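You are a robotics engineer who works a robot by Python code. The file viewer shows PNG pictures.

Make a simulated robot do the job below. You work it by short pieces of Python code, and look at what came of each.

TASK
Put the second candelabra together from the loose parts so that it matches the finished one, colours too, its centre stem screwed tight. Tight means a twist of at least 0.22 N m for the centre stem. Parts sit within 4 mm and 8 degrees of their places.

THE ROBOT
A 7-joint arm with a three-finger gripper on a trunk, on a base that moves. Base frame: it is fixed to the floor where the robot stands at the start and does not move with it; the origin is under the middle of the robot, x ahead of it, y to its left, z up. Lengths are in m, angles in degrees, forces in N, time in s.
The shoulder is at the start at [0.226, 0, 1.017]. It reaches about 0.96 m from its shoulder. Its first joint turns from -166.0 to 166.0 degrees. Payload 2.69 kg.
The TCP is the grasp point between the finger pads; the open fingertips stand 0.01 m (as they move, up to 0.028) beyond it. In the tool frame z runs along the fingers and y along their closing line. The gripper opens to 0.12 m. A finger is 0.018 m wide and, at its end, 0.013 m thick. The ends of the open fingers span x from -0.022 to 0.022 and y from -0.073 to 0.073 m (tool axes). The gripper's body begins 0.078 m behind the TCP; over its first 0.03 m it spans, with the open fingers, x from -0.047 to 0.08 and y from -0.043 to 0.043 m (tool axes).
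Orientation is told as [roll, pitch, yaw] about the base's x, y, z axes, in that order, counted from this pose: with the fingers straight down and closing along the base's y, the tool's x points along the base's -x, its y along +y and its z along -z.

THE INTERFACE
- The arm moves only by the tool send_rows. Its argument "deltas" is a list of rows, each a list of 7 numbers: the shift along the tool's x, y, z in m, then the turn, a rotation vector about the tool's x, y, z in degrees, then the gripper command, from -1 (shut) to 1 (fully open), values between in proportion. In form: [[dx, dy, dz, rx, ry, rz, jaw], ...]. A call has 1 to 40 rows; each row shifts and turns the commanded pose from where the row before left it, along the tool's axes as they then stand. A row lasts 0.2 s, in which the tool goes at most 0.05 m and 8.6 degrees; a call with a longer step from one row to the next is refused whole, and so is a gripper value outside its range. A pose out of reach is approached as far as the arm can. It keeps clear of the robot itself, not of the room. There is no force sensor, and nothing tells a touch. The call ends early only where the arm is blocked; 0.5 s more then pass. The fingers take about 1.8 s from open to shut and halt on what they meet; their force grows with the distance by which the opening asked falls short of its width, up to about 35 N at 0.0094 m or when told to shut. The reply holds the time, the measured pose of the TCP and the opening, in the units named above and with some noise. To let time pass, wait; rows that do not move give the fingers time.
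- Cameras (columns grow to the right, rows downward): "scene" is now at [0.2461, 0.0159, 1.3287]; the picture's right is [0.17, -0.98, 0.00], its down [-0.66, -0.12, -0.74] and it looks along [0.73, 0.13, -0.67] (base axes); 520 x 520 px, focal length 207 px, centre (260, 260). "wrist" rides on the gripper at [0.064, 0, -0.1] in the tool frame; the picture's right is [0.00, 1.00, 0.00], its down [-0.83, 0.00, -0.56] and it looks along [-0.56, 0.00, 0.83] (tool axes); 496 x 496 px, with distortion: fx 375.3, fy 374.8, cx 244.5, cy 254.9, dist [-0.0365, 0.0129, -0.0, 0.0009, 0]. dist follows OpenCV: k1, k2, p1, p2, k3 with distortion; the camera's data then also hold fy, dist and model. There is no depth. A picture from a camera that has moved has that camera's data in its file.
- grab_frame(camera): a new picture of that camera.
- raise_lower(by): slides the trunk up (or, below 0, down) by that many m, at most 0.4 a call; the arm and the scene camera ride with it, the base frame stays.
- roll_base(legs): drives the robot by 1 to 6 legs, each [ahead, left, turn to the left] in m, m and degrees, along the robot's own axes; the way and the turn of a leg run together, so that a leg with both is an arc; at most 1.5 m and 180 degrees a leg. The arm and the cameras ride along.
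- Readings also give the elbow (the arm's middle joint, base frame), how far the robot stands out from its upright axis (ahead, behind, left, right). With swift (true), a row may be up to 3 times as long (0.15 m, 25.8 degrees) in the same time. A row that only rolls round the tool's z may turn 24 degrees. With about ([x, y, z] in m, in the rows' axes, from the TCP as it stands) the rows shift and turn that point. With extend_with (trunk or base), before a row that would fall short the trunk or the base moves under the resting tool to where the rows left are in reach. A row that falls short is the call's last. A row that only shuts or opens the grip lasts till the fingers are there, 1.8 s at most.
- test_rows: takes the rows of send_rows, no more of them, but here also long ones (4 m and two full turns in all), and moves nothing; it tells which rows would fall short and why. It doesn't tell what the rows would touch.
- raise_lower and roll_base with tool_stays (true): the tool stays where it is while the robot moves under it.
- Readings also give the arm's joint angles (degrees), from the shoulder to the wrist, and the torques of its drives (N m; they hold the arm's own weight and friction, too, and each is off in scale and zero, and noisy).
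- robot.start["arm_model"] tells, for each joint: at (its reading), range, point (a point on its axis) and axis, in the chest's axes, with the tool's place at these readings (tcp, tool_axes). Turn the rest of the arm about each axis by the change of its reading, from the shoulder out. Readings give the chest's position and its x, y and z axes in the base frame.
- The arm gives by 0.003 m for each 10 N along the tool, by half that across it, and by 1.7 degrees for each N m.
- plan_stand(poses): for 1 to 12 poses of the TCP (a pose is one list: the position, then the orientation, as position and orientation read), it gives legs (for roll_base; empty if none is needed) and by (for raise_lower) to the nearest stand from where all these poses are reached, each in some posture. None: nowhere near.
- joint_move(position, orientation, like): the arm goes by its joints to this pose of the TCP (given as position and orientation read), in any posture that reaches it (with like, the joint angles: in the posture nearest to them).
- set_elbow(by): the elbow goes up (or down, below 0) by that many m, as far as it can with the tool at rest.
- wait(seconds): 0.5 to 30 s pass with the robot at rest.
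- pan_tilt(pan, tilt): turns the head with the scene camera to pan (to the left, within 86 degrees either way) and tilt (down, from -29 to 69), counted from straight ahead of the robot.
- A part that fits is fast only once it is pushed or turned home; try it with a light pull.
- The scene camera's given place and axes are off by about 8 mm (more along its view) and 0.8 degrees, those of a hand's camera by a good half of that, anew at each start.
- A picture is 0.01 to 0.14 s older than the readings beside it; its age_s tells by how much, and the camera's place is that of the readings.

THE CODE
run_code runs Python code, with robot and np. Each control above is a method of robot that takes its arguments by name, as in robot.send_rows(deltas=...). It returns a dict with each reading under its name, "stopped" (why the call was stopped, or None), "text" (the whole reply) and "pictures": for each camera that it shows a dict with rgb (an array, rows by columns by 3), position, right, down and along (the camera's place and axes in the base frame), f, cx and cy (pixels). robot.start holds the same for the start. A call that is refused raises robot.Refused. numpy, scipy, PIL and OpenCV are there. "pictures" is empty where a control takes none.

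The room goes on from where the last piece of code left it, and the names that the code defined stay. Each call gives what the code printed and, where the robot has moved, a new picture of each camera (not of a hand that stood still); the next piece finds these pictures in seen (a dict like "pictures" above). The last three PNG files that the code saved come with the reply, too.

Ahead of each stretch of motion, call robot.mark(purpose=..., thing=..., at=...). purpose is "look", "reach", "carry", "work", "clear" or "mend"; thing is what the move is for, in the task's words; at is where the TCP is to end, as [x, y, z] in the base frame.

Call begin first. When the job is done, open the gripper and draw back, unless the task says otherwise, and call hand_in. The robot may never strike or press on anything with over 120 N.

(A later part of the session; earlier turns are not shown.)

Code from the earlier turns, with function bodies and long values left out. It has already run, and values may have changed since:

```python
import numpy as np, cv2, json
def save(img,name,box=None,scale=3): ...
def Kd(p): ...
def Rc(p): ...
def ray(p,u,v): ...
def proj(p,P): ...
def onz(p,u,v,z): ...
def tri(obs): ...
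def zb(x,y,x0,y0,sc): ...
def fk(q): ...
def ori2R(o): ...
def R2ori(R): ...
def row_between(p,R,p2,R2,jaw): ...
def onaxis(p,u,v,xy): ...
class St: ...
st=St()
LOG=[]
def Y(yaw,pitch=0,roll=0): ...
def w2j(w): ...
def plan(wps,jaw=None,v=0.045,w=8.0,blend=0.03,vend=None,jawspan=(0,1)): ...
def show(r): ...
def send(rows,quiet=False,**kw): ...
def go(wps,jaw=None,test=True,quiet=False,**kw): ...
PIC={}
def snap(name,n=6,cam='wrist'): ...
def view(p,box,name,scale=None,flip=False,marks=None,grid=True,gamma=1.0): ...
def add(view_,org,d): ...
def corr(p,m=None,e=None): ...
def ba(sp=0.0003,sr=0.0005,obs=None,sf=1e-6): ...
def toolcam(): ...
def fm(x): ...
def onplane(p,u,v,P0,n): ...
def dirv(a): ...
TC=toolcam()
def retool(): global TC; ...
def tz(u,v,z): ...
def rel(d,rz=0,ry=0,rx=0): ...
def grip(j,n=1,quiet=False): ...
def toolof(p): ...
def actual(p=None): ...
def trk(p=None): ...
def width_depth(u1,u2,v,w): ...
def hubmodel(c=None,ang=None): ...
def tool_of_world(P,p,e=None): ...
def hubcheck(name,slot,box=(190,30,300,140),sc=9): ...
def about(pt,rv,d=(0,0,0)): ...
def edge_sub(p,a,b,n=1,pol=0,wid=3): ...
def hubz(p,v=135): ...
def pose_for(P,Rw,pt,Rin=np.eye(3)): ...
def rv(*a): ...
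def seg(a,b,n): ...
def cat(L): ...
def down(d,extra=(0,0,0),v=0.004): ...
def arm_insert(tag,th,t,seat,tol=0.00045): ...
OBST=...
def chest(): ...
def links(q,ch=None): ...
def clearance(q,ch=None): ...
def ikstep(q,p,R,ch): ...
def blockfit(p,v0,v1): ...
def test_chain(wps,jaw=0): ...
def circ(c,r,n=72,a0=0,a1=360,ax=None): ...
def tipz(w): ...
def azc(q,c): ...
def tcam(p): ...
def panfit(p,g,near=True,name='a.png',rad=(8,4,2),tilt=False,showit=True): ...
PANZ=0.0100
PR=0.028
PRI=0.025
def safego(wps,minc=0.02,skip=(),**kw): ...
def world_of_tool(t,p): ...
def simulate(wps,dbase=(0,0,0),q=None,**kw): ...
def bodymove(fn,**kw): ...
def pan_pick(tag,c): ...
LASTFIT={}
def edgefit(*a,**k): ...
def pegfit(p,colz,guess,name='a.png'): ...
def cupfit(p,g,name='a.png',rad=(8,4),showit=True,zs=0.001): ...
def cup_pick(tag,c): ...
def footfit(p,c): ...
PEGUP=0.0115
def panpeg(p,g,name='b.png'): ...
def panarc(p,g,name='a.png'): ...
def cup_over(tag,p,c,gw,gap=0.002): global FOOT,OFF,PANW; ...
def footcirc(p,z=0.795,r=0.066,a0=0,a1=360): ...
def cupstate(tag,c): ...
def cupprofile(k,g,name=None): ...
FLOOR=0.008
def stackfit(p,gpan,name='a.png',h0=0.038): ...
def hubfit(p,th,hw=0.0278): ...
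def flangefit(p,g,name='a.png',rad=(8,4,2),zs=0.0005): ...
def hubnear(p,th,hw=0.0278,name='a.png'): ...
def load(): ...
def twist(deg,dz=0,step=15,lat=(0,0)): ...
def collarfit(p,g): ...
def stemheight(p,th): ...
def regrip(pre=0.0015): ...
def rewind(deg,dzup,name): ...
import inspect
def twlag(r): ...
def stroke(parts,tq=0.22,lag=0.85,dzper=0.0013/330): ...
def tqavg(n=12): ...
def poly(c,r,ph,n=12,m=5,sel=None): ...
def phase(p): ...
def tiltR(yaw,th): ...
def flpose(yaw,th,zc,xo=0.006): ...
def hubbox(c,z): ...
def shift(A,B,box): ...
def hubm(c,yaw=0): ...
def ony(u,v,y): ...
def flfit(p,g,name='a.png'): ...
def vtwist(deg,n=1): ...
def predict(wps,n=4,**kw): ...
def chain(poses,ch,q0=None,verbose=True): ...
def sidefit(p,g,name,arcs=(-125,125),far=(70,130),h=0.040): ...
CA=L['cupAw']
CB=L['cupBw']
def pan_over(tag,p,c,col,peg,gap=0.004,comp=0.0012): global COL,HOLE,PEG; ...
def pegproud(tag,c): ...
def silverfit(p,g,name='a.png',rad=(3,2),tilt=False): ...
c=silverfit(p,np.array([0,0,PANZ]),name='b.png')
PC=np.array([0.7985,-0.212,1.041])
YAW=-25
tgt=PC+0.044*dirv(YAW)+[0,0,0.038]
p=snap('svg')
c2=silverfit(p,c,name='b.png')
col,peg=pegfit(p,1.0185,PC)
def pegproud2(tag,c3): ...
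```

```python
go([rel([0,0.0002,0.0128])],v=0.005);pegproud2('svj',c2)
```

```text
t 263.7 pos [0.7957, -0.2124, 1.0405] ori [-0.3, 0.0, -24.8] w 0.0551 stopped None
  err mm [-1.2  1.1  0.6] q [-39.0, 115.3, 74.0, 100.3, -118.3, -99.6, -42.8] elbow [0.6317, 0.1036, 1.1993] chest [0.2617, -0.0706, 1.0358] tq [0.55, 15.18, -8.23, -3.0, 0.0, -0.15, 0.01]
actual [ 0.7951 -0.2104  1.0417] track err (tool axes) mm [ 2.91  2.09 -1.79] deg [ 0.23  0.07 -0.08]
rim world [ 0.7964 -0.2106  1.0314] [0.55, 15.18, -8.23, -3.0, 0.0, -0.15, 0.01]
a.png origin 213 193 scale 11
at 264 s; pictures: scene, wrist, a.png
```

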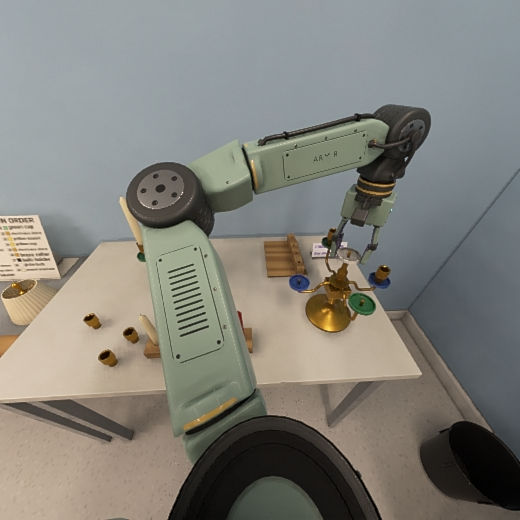

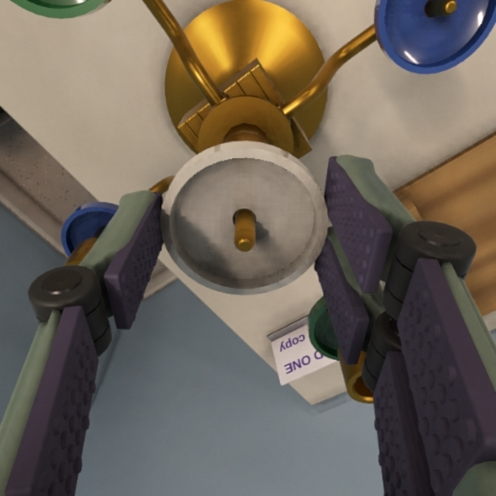

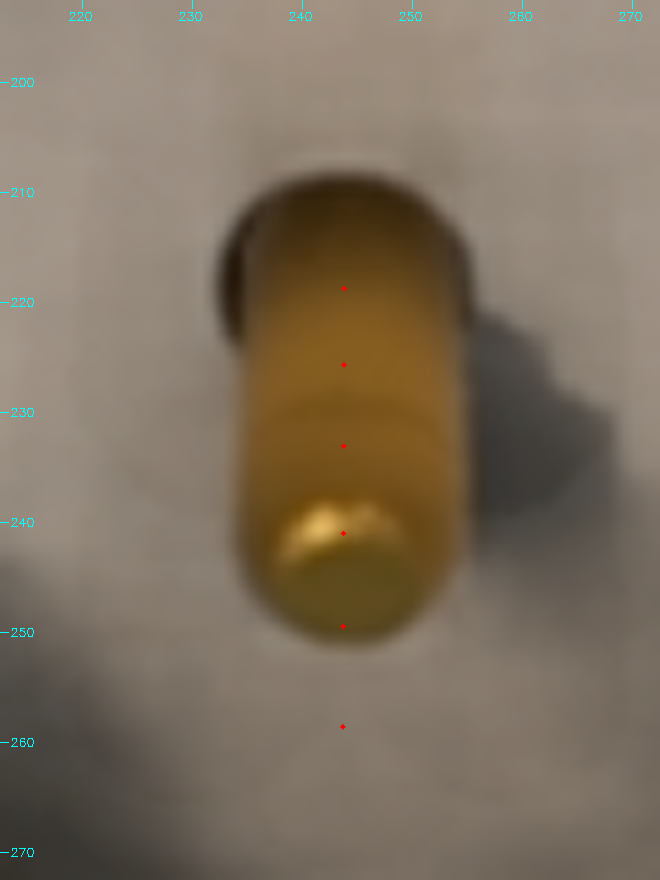

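```python
robot.mark(purpose='clear',thing='silver drip pan',at=[0.797,-0.211,1.08])
send([[0,0,0,0,0,0,w2j(0.066)]],quiet=True)
p=snap('svk');c4=silverfit(p,c2-[0,0,0.0005],name='b.png');PANC=world_of_tool(c4,p);print('rim world',PANC)
OBST['centrepan']=(PANC[:2],0.79,1.033,0.028)
robot.mark(purpose='reach',thing='candle cup',at=[0.548,0.355,0.835])
safego([(st.p+[0,0,0.04],None,0.025),([0.62,0.12,1.06],Y(8)),([0.553,0.34,1.02],Y(25)),([0.552,0.354,0.94],Y(25)),([0.552,0.354,0.872],Y(25),0.035)],jaw=w2j(0.042),jawspan=(0.3,1),skip=('hand',),blend=0.035)
p=snap('cAa');trk(p);c=cupfit(p,tool_of_world(CA,p),rad=(12,6,3));print(world_of_tool(c,p))
```

```text
hole [-0.001   0.0004] silver rim in tool [-0.0014  0.0004  0.0106] 110 110 0.08
b.png origin 151 132 scale 5
rim world [ 0.7965 -0.2107  1.031 ]
pred q [-119.   85.   75.  110.  -90. -106.  -15.] elbow [0.216 0.26  1.011] clear [((0.117, 17), ('wrist', 'M_FL')), ((0.123, 0), ('elbow', 'M_FR')), ((0.123, 19), ('wrist', 'cand4'))]
t 269.0 pos [0.547, 0.3557, 0.8689] ori [-0.2, 0.2, 25.2] w 0.0418 stopped None
  err mm [-5.   1.7 -3.1] q [-119.6, 83.2, 75.2, 109.6, -88.7, -106.3, -14.5] elbow [0.2133, 0.2602, 1.0034] chest [0.2603, -0.0712, 1.0397] tq [0.8, 18.14, -9.53, 1.02, -0.07, -0.06, 0.01]
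actual [0.5497 0.3566 0.8685] track err (tool axes) mm [0.98 3.33 3.47] deg [ 0.17  0.15 -0.24]
cup top in tool [ 0.0008 -0.0017  0.0314] 106 106 0.07
a.png origin 170 100 scale 6
[0.5496 0.3546 0.8371]
at 269 s; pictures: scene, wrist, b.png, a.png
```

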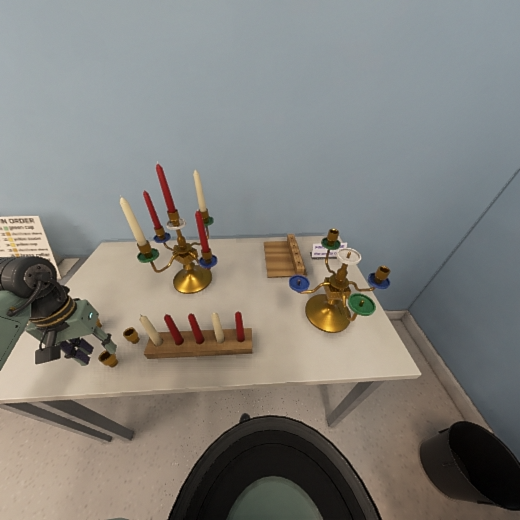

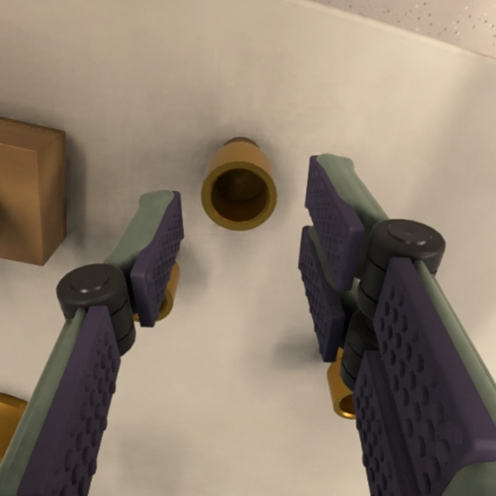

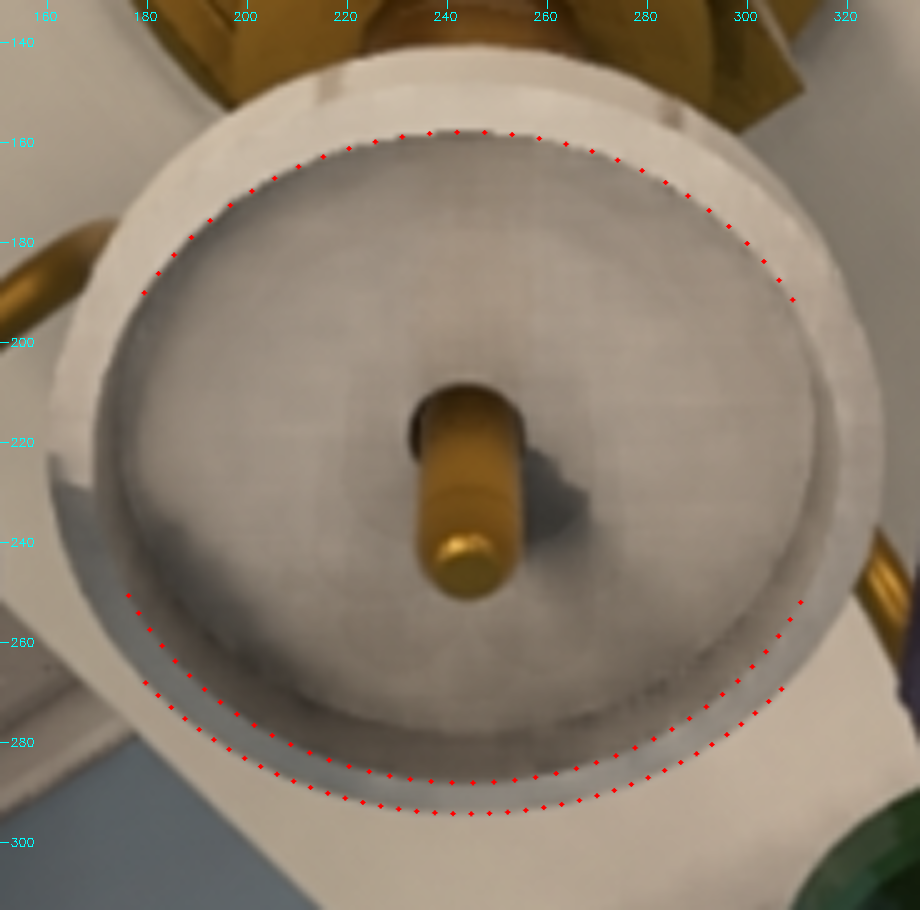

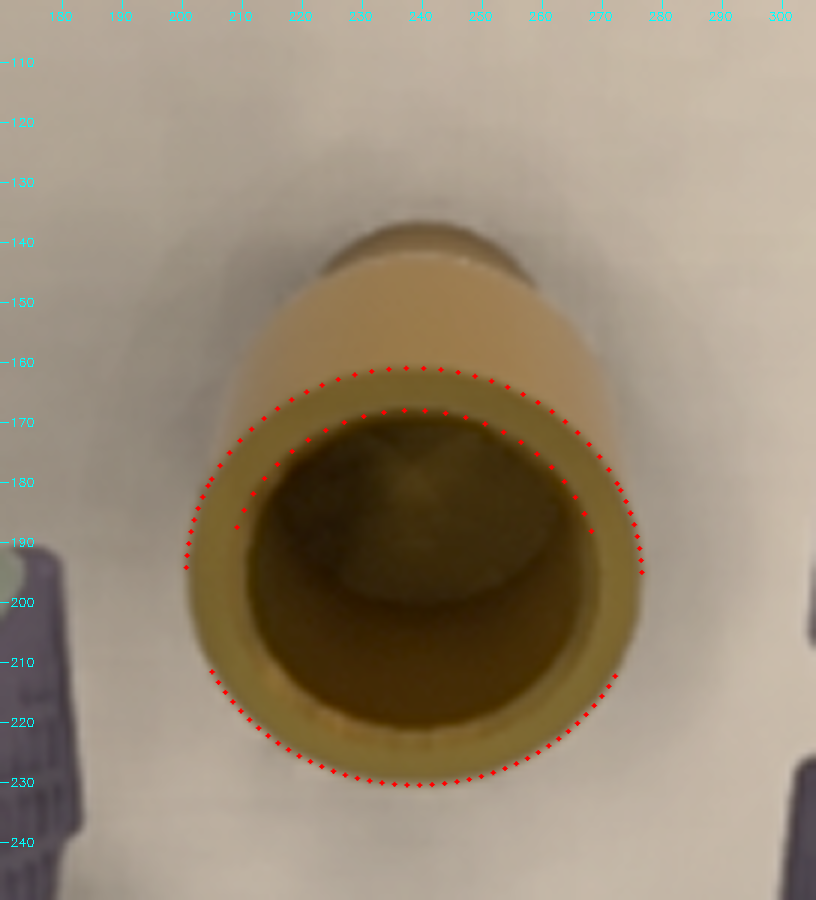

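```python
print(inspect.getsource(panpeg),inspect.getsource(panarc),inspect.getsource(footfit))
c=cup_pick('cA',c)
robot.mark(purpose='carry',thing='candle cup',at=[0.797,-0.211,1.07])
PC=np.r_[PANC[:2],1.041];YAW=-20
tgt=PC+0.024*dirv(YAW)+[0,0,0.060]
safego([(st.p+[0,0,0.15],None),([0.575,0.26,1.06],Y(20)),([0.66,0.07,1.10],Y(5)),(tgt+[-0.03,0.06,0.006],Y(-14)),(tgt,Y(YAW),0.04)],skip=('hand',),blend=0.05)
p=snap('cAg');trk(p);c2=cupfit(p,c,name='a.png');pn,pg=panpeg(p,tool_of_world(PANC,p))
```

```text
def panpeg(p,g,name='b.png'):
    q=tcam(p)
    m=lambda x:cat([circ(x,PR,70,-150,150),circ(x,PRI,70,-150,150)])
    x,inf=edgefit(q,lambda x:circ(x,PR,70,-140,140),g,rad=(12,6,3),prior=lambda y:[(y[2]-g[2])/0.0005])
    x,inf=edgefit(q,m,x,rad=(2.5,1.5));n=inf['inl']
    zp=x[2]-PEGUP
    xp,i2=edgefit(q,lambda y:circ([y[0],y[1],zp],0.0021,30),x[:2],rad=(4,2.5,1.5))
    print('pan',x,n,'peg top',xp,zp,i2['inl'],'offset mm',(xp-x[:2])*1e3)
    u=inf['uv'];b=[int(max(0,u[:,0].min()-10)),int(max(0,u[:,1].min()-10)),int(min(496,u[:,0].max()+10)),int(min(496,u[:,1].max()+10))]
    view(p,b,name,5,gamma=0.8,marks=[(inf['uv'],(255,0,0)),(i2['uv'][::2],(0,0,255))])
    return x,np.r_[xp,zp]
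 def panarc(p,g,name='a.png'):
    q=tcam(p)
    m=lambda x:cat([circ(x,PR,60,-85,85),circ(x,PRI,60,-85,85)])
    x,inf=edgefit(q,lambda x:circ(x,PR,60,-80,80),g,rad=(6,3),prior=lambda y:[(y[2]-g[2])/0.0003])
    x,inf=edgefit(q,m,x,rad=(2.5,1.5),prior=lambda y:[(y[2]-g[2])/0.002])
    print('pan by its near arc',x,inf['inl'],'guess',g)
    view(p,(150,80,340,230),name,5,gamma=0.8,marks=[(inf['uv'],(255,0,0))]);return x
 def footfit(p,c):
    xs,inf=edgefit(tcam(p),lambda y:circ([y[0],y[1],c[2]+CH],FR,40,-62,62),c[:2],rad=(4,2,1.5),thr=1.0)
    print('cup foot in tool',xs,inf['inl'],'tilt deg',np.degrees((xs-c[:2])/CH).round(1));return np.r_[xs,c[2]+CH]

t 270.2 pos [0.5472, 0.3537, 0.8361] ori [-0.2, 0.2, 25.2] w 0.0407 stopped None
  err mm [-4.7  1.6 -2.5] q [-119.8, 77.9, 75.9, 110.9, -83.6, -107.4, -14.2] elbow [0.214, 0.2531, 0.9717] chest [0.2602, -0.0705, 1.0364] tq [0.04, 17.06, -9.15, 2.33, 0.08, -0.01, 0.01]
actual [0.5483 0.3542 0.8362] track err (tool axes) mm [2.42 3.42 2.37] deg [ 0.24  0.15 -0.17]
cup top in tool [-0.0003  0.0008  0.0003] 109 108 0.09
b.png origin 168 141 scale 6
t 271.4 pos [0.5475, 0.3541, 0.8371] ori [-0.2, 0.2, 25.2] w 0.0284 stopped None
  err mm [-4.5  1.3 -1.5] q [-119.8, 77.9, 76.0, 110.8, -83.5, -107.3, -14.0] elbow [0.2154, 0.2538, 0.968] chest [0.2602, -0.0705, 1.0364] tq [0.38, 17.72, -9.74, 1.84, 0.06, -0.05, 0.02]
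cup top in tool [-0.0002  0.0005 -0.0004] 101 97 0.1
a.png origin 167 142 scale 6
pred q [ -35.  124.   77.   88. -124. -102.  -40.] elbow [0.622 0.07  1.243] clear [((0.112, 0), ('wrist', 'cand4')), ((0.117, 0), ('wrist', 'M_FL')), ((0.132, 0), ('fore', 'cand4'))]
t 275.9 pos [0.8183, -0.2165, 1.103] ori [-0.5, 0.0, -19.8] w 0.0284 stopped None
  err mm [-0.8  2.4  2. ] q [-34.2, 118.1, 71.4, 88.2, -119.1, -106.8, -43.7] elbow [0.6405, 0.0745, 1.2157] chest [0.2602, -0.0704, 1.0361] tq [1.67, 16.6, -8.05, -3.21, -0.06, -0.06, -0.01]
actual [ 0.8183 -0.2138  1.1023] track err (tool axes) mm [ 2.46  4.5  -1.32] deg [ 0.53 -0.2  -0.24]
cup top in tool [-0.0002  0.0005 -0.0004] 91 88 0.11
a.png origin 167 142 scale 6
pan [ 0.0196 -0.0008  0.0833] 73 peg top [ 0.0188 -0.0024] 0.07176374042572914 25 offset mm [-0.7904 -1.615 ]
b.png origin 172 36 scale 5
at 276 s; pictures: scene, wrist, a.png, b.png
```

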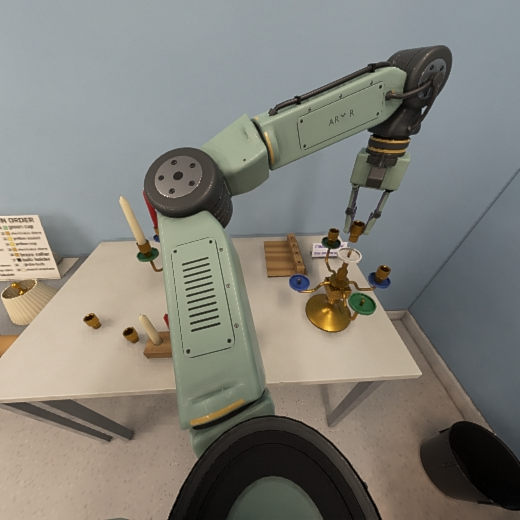

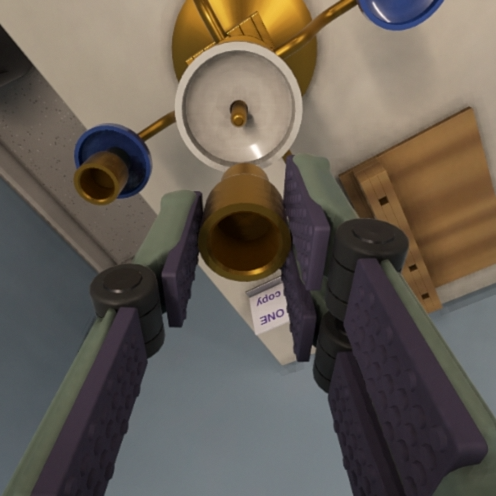

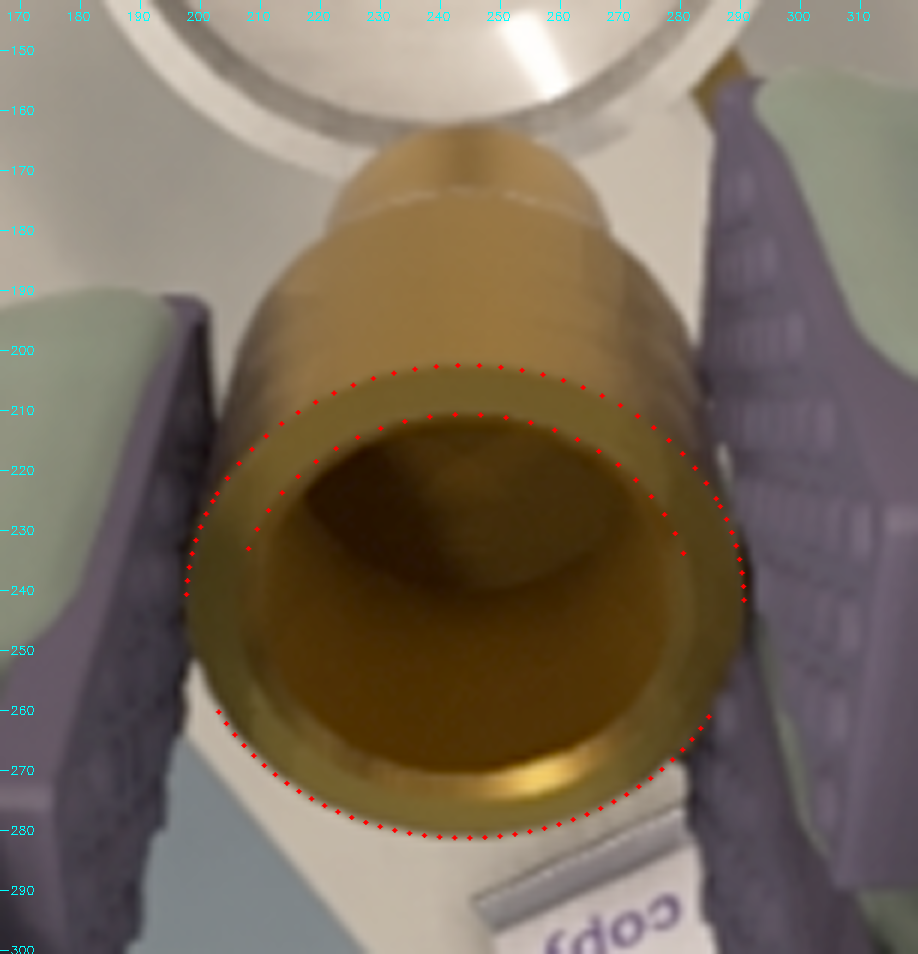

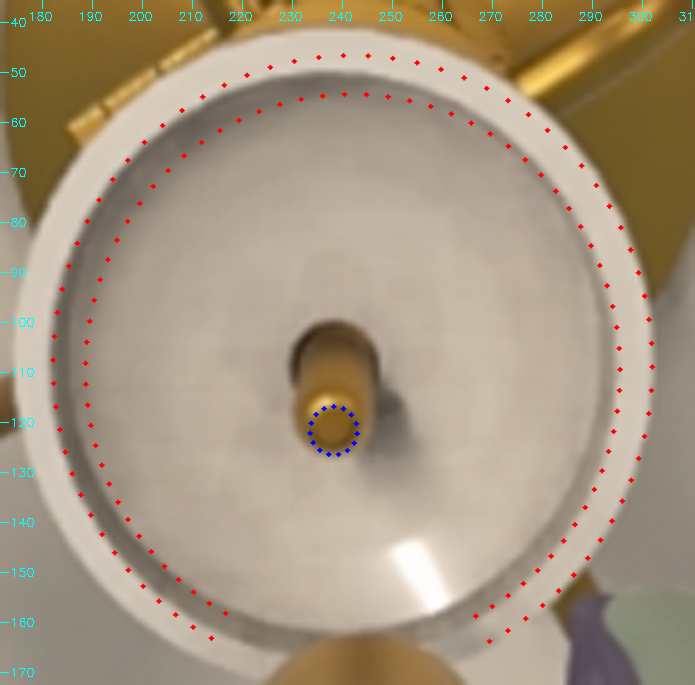

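```python
def rimfit(p,g,a0=-150,a1=150,span=0.003,zs=0.001):
    q=tcam(p);m=lambda x:cat([circ(x,PR,60,a0,a1),circ(x,PRI,60,a0,a1)]);best=None
    for dx in(-span,-span/2,0,span/2,span):
        for dy in(-span,-span/2,0,span/2,span):
            try: x,inf=edgefit(q,m,np.array(g)+[dx,dy,0],rad=(2.5,1.5),prior=lambda y:[(y[2]-g[2])/zs])
            except Exception: continue
            sc=inf['inl']/(0.25+inf['med'])
            if best is None or sc>best[0]: best=(sc,x,inf)
    return best[1],best[2]
def panpeg(p,g,name='b.png'):
    q=tcam(p);x,inf=rimfit(p,g);zp=x[2]-PEGUP
    xp,i2=edgefit(q,lambda y:circ([y[0],y[1],zp],0.0021,30),x[:2],rad=(4,2.5,1.5))
    print('pan',x,inf['inl'],round(inf['med'],2),'peg top',xp,zp,i2['inl'],'offset mm',(xp-x[:2])*1e3)
    u=inf['uv'];b=[int(max(0,u[:,0].min()-10)),int(max(0,u[:,1].min()-10)),int(min(496,u[:,0].max()+10)),int(min(496,u[:,1].max()+10))]
    view(p,b,name,5,gamma=0.9,marks=[(inf['uv'],(255,0,0)),(i2['uv'][::2],(0,0,255))])
    return x,np.r_[xp,zp]
def panarc(p,g,name='a.png'):
    x,inf=rimfit(p,g,-85,85,zs=0.0015);print('pan by its near arc',x,inf['inl'],round(inf['med'],2),'guess',g)
    view(p,(150,80,340,230),name,5,gamma=0.9,marks=[(inf['uv'],(255,0,0))]);return x
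print(PEGUP,FLOOR,tool_of_world(PANC,p));pn,pg=panpeg(p,tool_of_world(PANC,p))
```

```text
0.0115 0.008 [ 0.0218 -0.0038  0.0712]
pan [ 0.0223 -0.0025  0.0726] 119 0.14 peg top [ 0.0215 -0.0024] 0.06109359375132105 22 offset mm [-0.7531  0.0422]
b.png origin 164 31 scale 5
at 276 s; pictures: b.png
```

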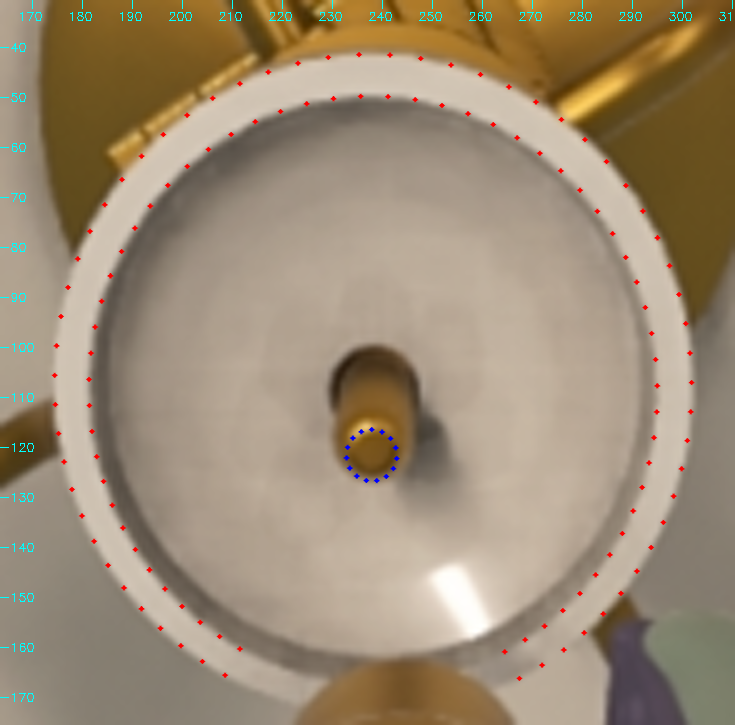

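```python
e=cup_over('cA',p,c2,PANC)
```

```text
cup foot in tool [-0.0005  0.0006] 31 tilt deg [-0.3  0.1]
pan [ 0.0223 -0.0025  0.0726] 119 0.14 peg top [ 0.0215 -0.0024] 0.06109359375132105 22 offset mm [-0.7531  0.0422]
b.png origin 164 31 scale 5
pan world [ 0.7965 -0.2093  1.0297]
t 277.0 pos [0.7959, -0.2117, 1.0884] ori [-0.4, 0.1, -19.8] w 0.0284 stopped None
  err mm [-1.5  2.5  1.1] q [-37.1, 116.8, 69.8, 94.6, -119.8, -105.4, -47.1] elbow [0.6305, 0.088, 1.2098] chest [0.2603, -0.0706, 1.0361] tq [-0.14, 15.89, -8.19, -3.01, 0.14, -0.04, 0.03]
actual [ 0.7955 -0.2111  1.0877] track err (tool axes) mm [ 2.77  2.23 -0.42] deg [ 0.41  0.06 -0.19]
pan by its near arc [-0.0003  0.0012  0.0577] 82 0.14 guess [-0.0003  0.0025  0.058 ]
a.png origin 150 80 scale 5
peg - foot mm [-0.6233  0.6064  0.8493]
at 277 s; pictures: scene, wrist, b.png, a.png
```

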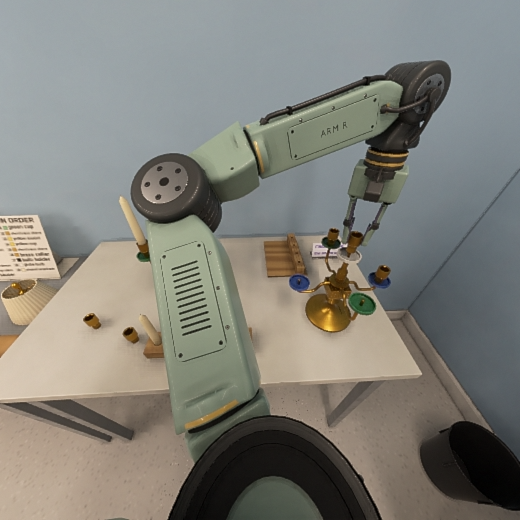

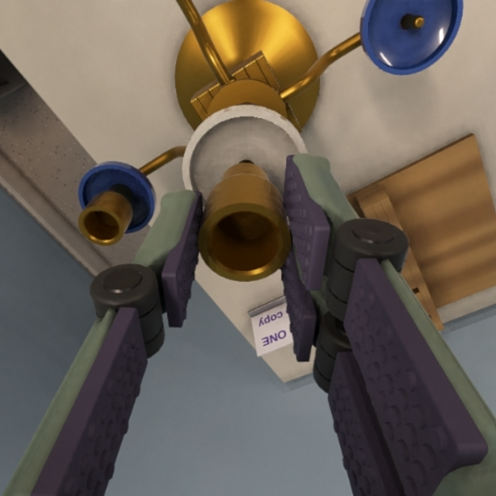

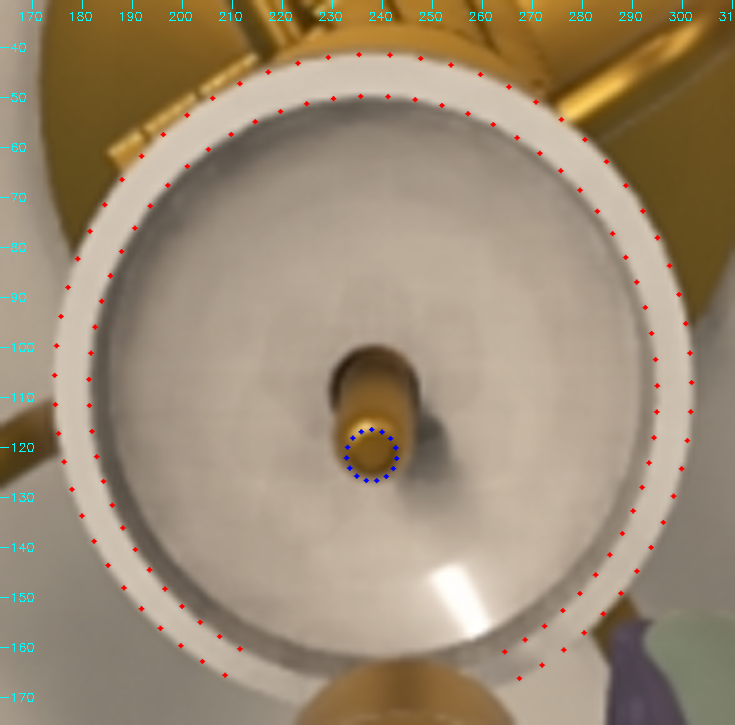

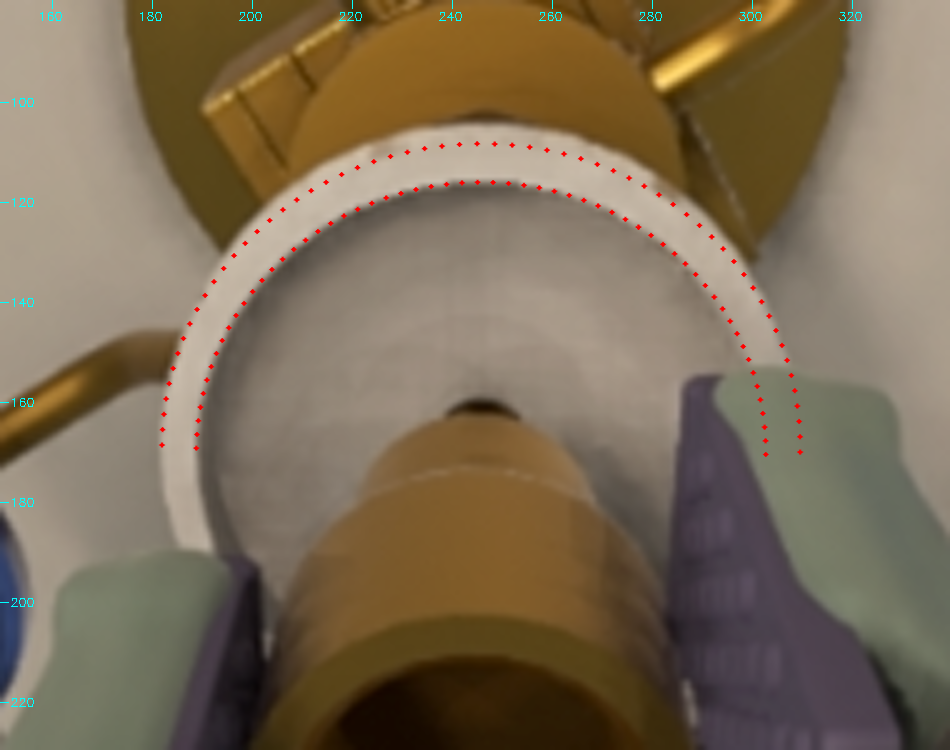

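```python
go([rel([e[0]+0.0003,e[1],0.001]),rel([e[0]+0.0003,e[1],0.010])],v=0.004,blend=0.001);e,rest=cupstate('cAi',c2);print(rest,st.last['joint torques'])
```

```text
t 278.0 pos [0.7962, -0.2102, 1.0776] ori [-0.5, 0.2, -19.8] w 0.0284 stopped None
  err mm [-1.7  3.5  0.3] q [-37.5, 115.9, 70.2, 95.9, -119.2, -104.6, -47.4] elbow [0.6335, 0.0981, 1.2045] chest [0.2603, -0.0705, 1.0361] tq [-0.15, 15.84, -8.53, -3.14, 0.17, -0.08, 0.0]
actual [ 0.7964 -0.2098  1.0785] track err (tool axes) mm [ 2.71  3.17 -1.23] deg [ 0.48  0.06 -0.22]
pan by its near arc [-0.0009 -0.0002  0.048 ] 80 0.2 guess [0.0001 0.0009 0.0489]
a.png origin 150 80 scale 5
cup foot in tool [-0.0003  0.0006] 37 tilt deg [-0.1  0.1]
peg - foot mm [-1.4288 -0.7847 -8.8556] to seat mm: by arc 10.6 by pose 11.5
0.011050387278649237 [-0.15, 15.84, -8.53, -3.14, 0.17, -0.08, 0.0]
at 278 s; pictures: scene, wrist, a.png
```

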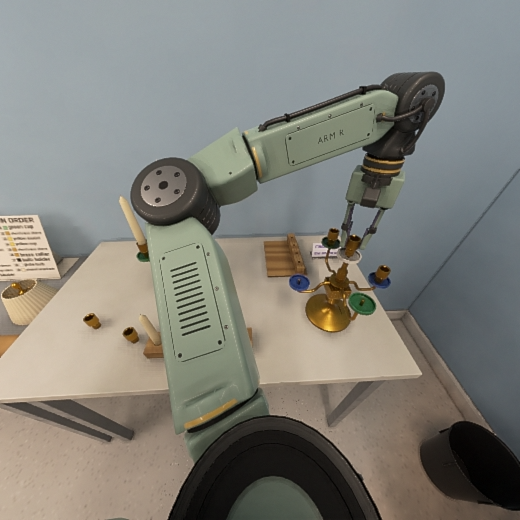

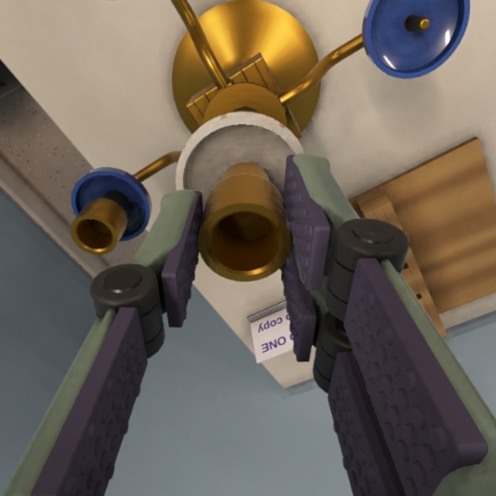

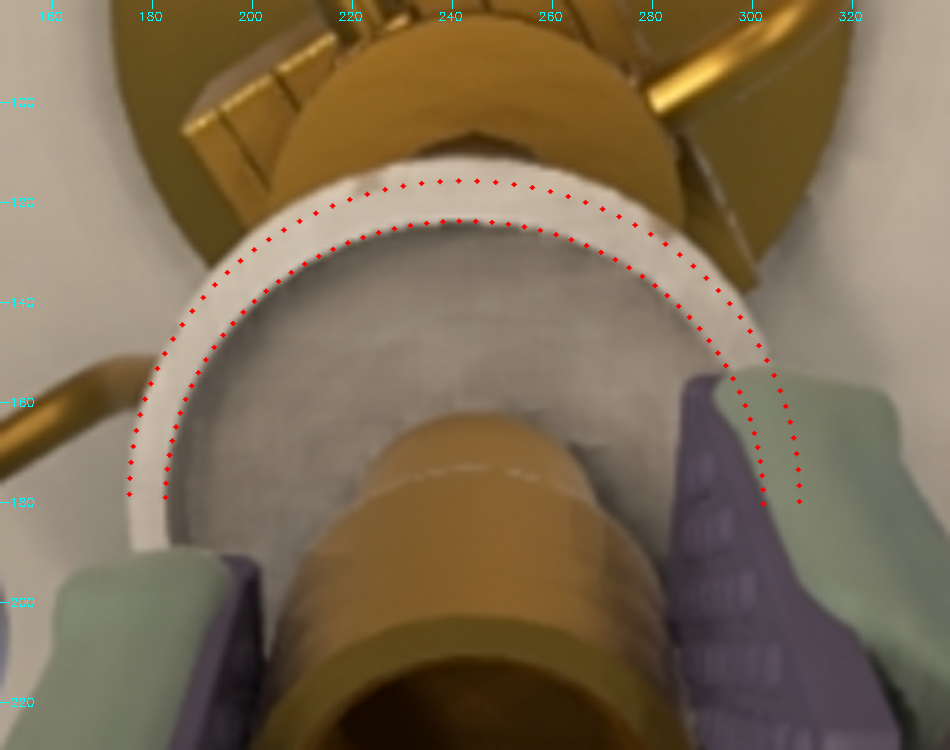

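```python
down(0.0100,[-0.0005,-0.0005,0]);e,rest=cupstate('cAj',c2);print(rest,st.last['joint torques'])
```

```text
t 279.0 pos [0.7962, -0.2108, 1.0708] ori [-0.5, 0.1, -19.8] w 0.0284 stopped None
  err mm [-2.   3.6  3.5] q [-37.8, 115.9, 71.1, 96.7, -119.1, -103.5, -47.4] elbow [0.6371, 0.0967, 1.2024] chest [0.2605, -0.07, 1.035] tq [0.96, 14.33, -6.63, -2.98, 0.35, 0.01, 0.07]
actual [ 0.7968 -0.2116  1.0711] track err (tool axes) mm [ 2.26  2.1  -3.75] deg [ 0.48 -0.05 -0.18]
pan by its near arc [-0.0003  0.0004  0.0404] 77 0.13 guess [0.0011 0.0024 0.0414]
a.png origin 150 80 scale 5
cup foot in tool [-0.0003  0.0006] 40 tilt deg [-0.1  0.2]
peg - foot mm [ -0.8213  -0.1923 -16.5451] to seat mm: by arc 3.0 by pose 4.0
0.003458269344655221 [0.96, 14.33, -6.63, -2.98, 0.35, 0.01, 0.07]
at 279 s; pictures: scene, wrist, a.png
```

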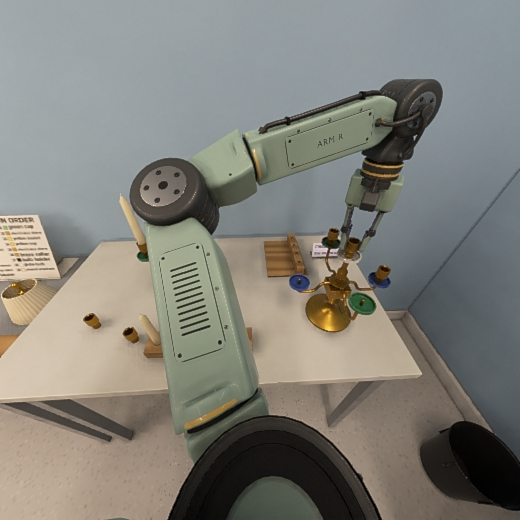

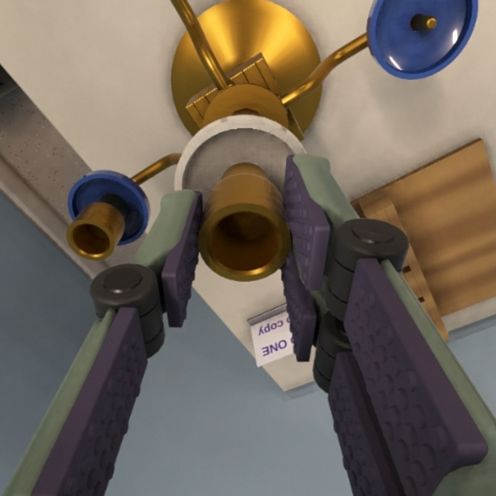

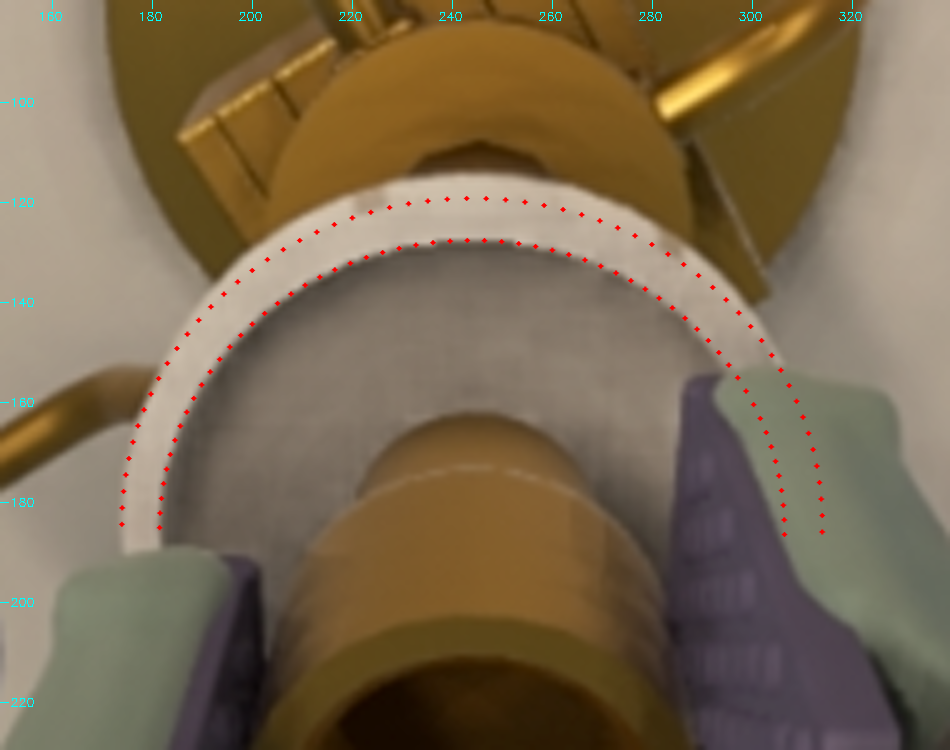

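```python
robot.mark(purpose='clear',thing='candle cup',at=[0.797,-0.211,1.11])
send([[0,0,-0.001,0,0,0,w2j(0.030)],[0,0,0,0,0,0,w2j(0.042)]],quiet=True)
OBST['centrecup']=(PANC[:2],0.79,1.072,0.016)
q=corr(PIC['M1']);print('cand4 foot',onz(q,250.5,98,0.8215),'tip',onz(q,251,146,0.944))
robot.mark(purpose='reach',thing='candle cup',at=[0.6145,0.336,0.835])
safego([(st.p+[0,0,0.04],None,0.025),([0.64,0.10,1.07],Y(-3)),([0.615,0.337,1.03],Y(8)),([0.618,0.336,0.95],Y(8),0.035),([0.618,0.336,0.872],Y(8),0.03)],skip=('hand',),blend=0.03)
p=snap('cBa');trk(p);c=cupfit(p,tool_of_world(CB,p),rad=(12,6,3));print(world_of_tool(c,p))
```

```text
cand4 foot [0.6065 0.2524 0.8215] tip [0.608  0.2522 0.944 ]
pred q [-110.   86.   76.  107.  -90. -104.   -5.] elbow [0.272 0.28  1.018] clear [((0.049, 18), ('wrist', 'M_FL')), ((0.069, 18), ('fore', 'M_FL')), ((0.107, 20), ('wrist', 'cand4'))]
t 284.4 pos [0.6144, 0.3382, 0.8692] ori [-0.2, 0.2, 7.9] w 0.0415 stopped None
  err mm [-3.6  2.2 -2.8] q [-112.2, 96.7, 84.7, 106.6, -98.1, -93.4, -3.0] elbow [0.2626, 0.2734, 1.0798] chest [0.261, -0.0702, 1.0348] tq [0.85, 16.83, -9.04, -0.49, 0.09, 0.03, 0.09]
actual [0.6147 0.3373 0.8701] track err (tool axes) mm [3.07 1.7  1.9 ] deg [0.15 0.26 0.14]
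cup top in tool [-0.0003 -0.0015  0.0322] 110 109 0.07
a.png origin 171 103 scale 6
[0.6151 0.3357 0.8379]
at 284 s; pictures: scene, wrist, a.png
```

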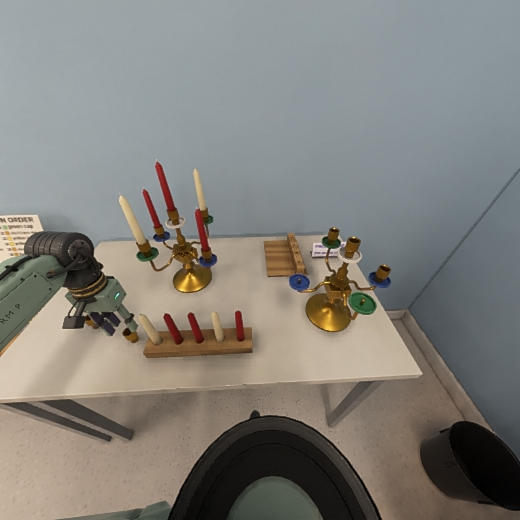

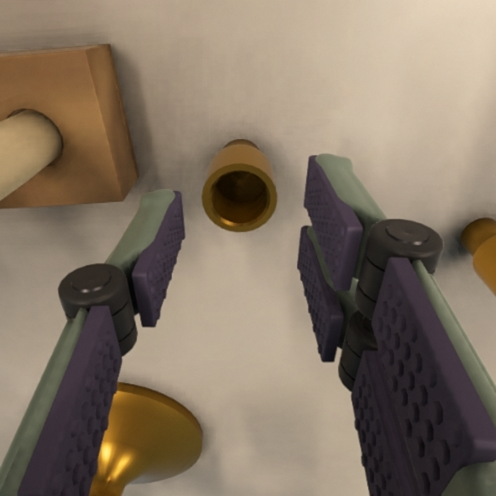

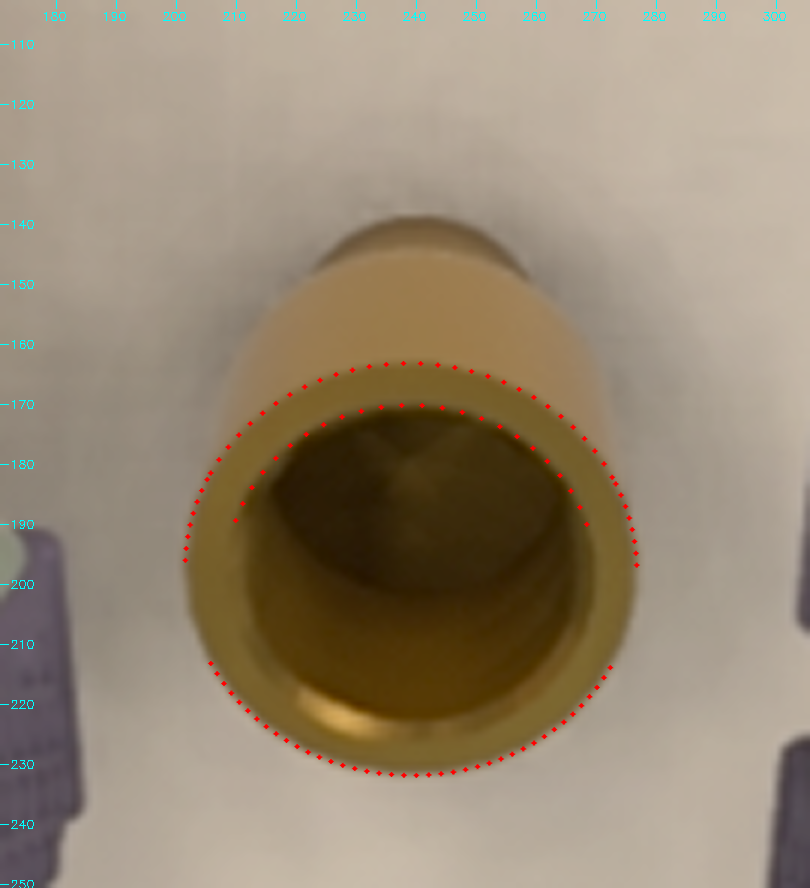

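```python
c=cup_pick('cB',c)
robot.mark(purpose='carry',thing='candle cup',at=[0.688,-0.234,1.02])
PANF=np.array([0.687,-0.234,0.9845]);PF=np.r_[PANF[:2],0.9945];YAW=-15
tgt=PF+0.024*dirv(YAW)+[0,0,0.060]
safego([(st.p+[-0.004,0.003,0.20],None),([0.62,0.20,1.05],Y(5)),([0.68,-0.10,1.065],Y(-10)),(tgt,Y(YAW),0.04)],skip=('hand',),blend=0.035)
p=snap('cBg');trk(p);c2=cupfit(p,c,name='a.png');pn,pg=panpeg(p,tool_of_world(PANF,p))
```

```text
t 285.8 pos [0.6146, 0.3365, 0.837] ori [-0.1, 0.2, 8.4] w 0.0395 stopped None
  err mm [-3.9  1.9 -0.8] q [-112.2, 93.8, 87.6, 107.6, -94.5, -91.4, -4.2] elbow [0.2595, 0.2754, 1.0586] chest [0.2609, -0.0701, 1.0348] tq [-0.35, 17.19, -9.25, 0.1, 0.03, -0.01, 0.04]
actual [0.6154 0.3366 0.8356] track err (tool axes) mm [2.83 2.43 2.18] deg [ 0.14  0.2  -0.31]
cup top in tool [ 0.0007  0.0005 -0.0012] 110 110 0.06
b.png origin 167 140 scale 6
t 286.9 pos [0.6138, 0.3361, 0.8358] ori [-0.1, 0.2, 8.4] w 0.0276 stopped None
  err mm [-4.   1.4 -2. ] q [-112.3, 93.9, 88.0, 107.8, -94.4, -90.9, -4.2] elbow [0.2602, 0.2744, 1.0631] chest [0.2609, -0.0698, 1.039] tq [0.4, 17.82, -9.58, 0.66, -0.05, -0.04, 0.06]
cup top in tool [-0.0002 -0.0001 -0.0014] 104 98 0.1
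a.png origin 165 143 scale 6
pred q [ -42.  124.   71.  112. -129.  -93.  -61.] elbow [0.599 0.102 1.25 ] clear [((0.05, 0), ('wrist', 'M_FL')), ((0.07, 0), ('fore', 'M_FL')), ((0.096, 0), ('wrist', 'cand4'))]
t 291.2 pos [0.7092, -0.2381, 1.0576] ori [-0.3, 0.0, -14.7] w 0.0276 stopped None
  err mm [-1.   2.1  3.1] q [-38.2, 113.9, 64.5, 111.3, -122.4, -102.5, -67.9] elbow [0.6347, 0.102, 1.1927] chest [0.2593, -0.0702, 1.0358] tq [-0.3, 13.09, -8.31, -3.64, 0.11, 0.0, 0.09]
actual [ 0.709  -0.2385  1.0581] track err (tool axes) mm [ 1.62  1.29 -3.58] deg [ 0.29  0.11 -0.32]
cup top in tool [-0.0002 -0.0001 -0.0014] 102 96 0.16
a.png origin 165 144 scale 6
pan [ 0.0203 -0.0002  0.0723] 118 0.07 peg top [0.022  0.0005] 0.0608142589152965 28 offset mm [1.7153 0.7029]
b.png origin 169 37 scale 5
at 291 s; pictures: scene, wrist, a.png, b.png
```

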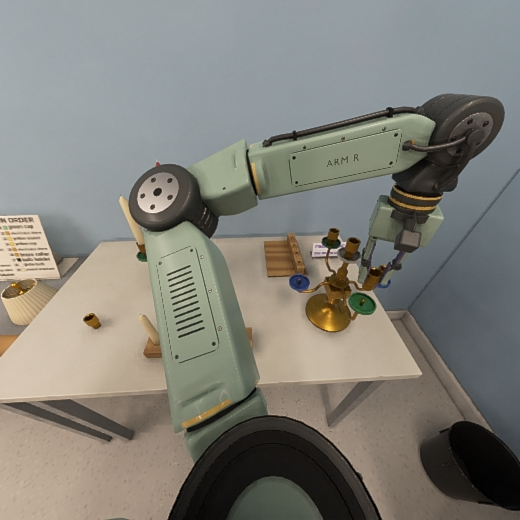

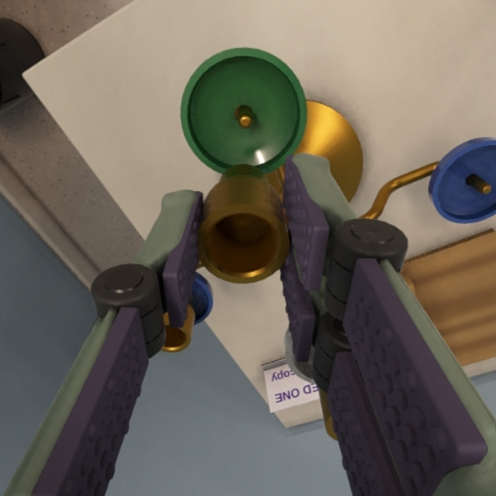

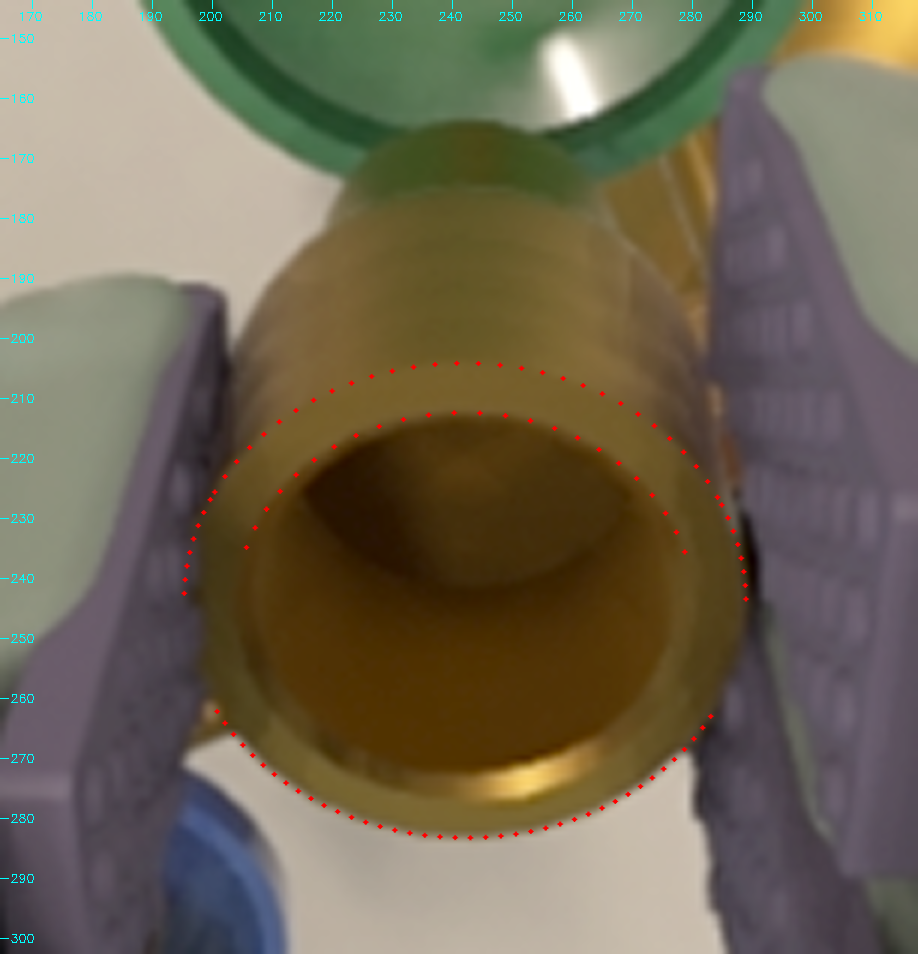

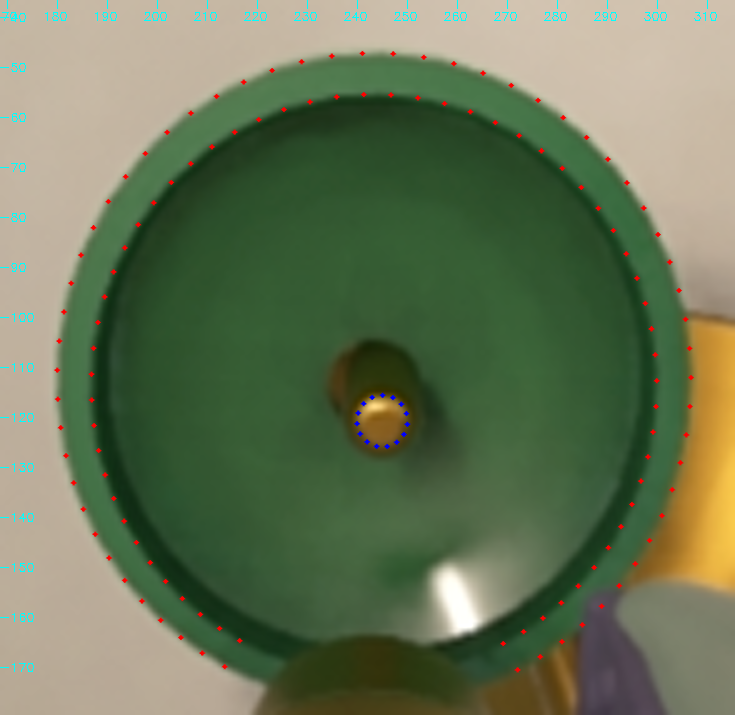

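```python
e=cup_over('cB',p,c2,PANF)
if np.hypot(*e[:2])<0.003 and -0.001<e[2]<0.006:
    go([rel([e[0]-0.0003,e[1],0.001]),rel([e[0]-0.0003,e[1],e[2]+0.009])],v=0.004,blend=0.001);e,rest=cupstate('cBi',c2);print(rest,LOG[-2]['joint torques'],st.last['joint torques'])
```

```text
cup foot in tool [-0.0005 -0.0001] 31 tilt deg [-0.4  0.1]
pan [ 0.0203 -0.0002  0.0723] 118 0.07 peg top [0.022  0.0005] 0.0608142589152965 28 offset mm [1.7153 0.7029]
b.png origin 169 37 scale 5
pan world [ 0.6891 -0.2339  0.9858]
t 292.2 pos [0.6873, -0.2316, 1.0406] ori [-0.3, 0.0, -14.7] w 0.0276 stopped None
  err mm [-1.3  2.2  0.6] q [-40.4, 112.6, 63.5, 116.9, -122.8, -101.0, -70.8] elbow [0.6292, 0.1162, 1.1881] chest [0.2596, -0.0702, 1.0358] tq [0.03, 13.13, -7.96, -3.58, 0.07, 0.01, 0.09]
actual [ 0.6885 -0.2311  1.0409] track err (tool axes) mm [ 0.77  2.59 -0.88] deg [ 0.23  0.15 -0.37]
pan by its near arc [-0.0027 -0.0018  0.0565] 106 0.07 guess [-0.0014 -0.0024  0.0551]
a.png origin 150 80 scale 5
peg - foot mm [-0.4618 -0.9935  0.6184]
t 293.4 pos [0.6876, -0.2324, 1.0308] ori [-0.3, 0.0, -14.7] w 0.0276 stopped None
  err mm [-1.5  2.5  0.4] q [-40.3, 112.0, 64.4, 118.0, -121.9, -100.2, -71.2] elbow [0.6303, 0.1162, 1.1851] chest [0.2595, -0.0702, 1.0358] tq [0.8, 13.23, -7.83, -3.95, 0.04, -0.11, 0.08]
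actual [ 0.6875 -0.2323  1.0311] track err (tool axes) mm [ 2.13  2.11 -0.66] deg [ 0.18  0.01 -0.28]
pan by its near arc [-0.0028 -0.0007  0.0472] 100 0.07 guess [-0.0019 -0.001   0.0453]
a.png origin 150 80 scale 5
cup foot in tool [-0.0004 -0.0001] 31 tilt deg [-0.3  0.1]
peg - foot mm [-0.6673  0.0775 -8.6894] to seat mm: by arc 10.8 by pose 8.9
0.009867003428519677 [0.03, 13.13, -7.96, -3.58, 0.07, 0.01, 0.09] [0.8, 13.23, -7.83, -3.95, 0.04, -0.11, 0.08]
at 293 s; pictures: scene, wrist, b.png, a.png
```

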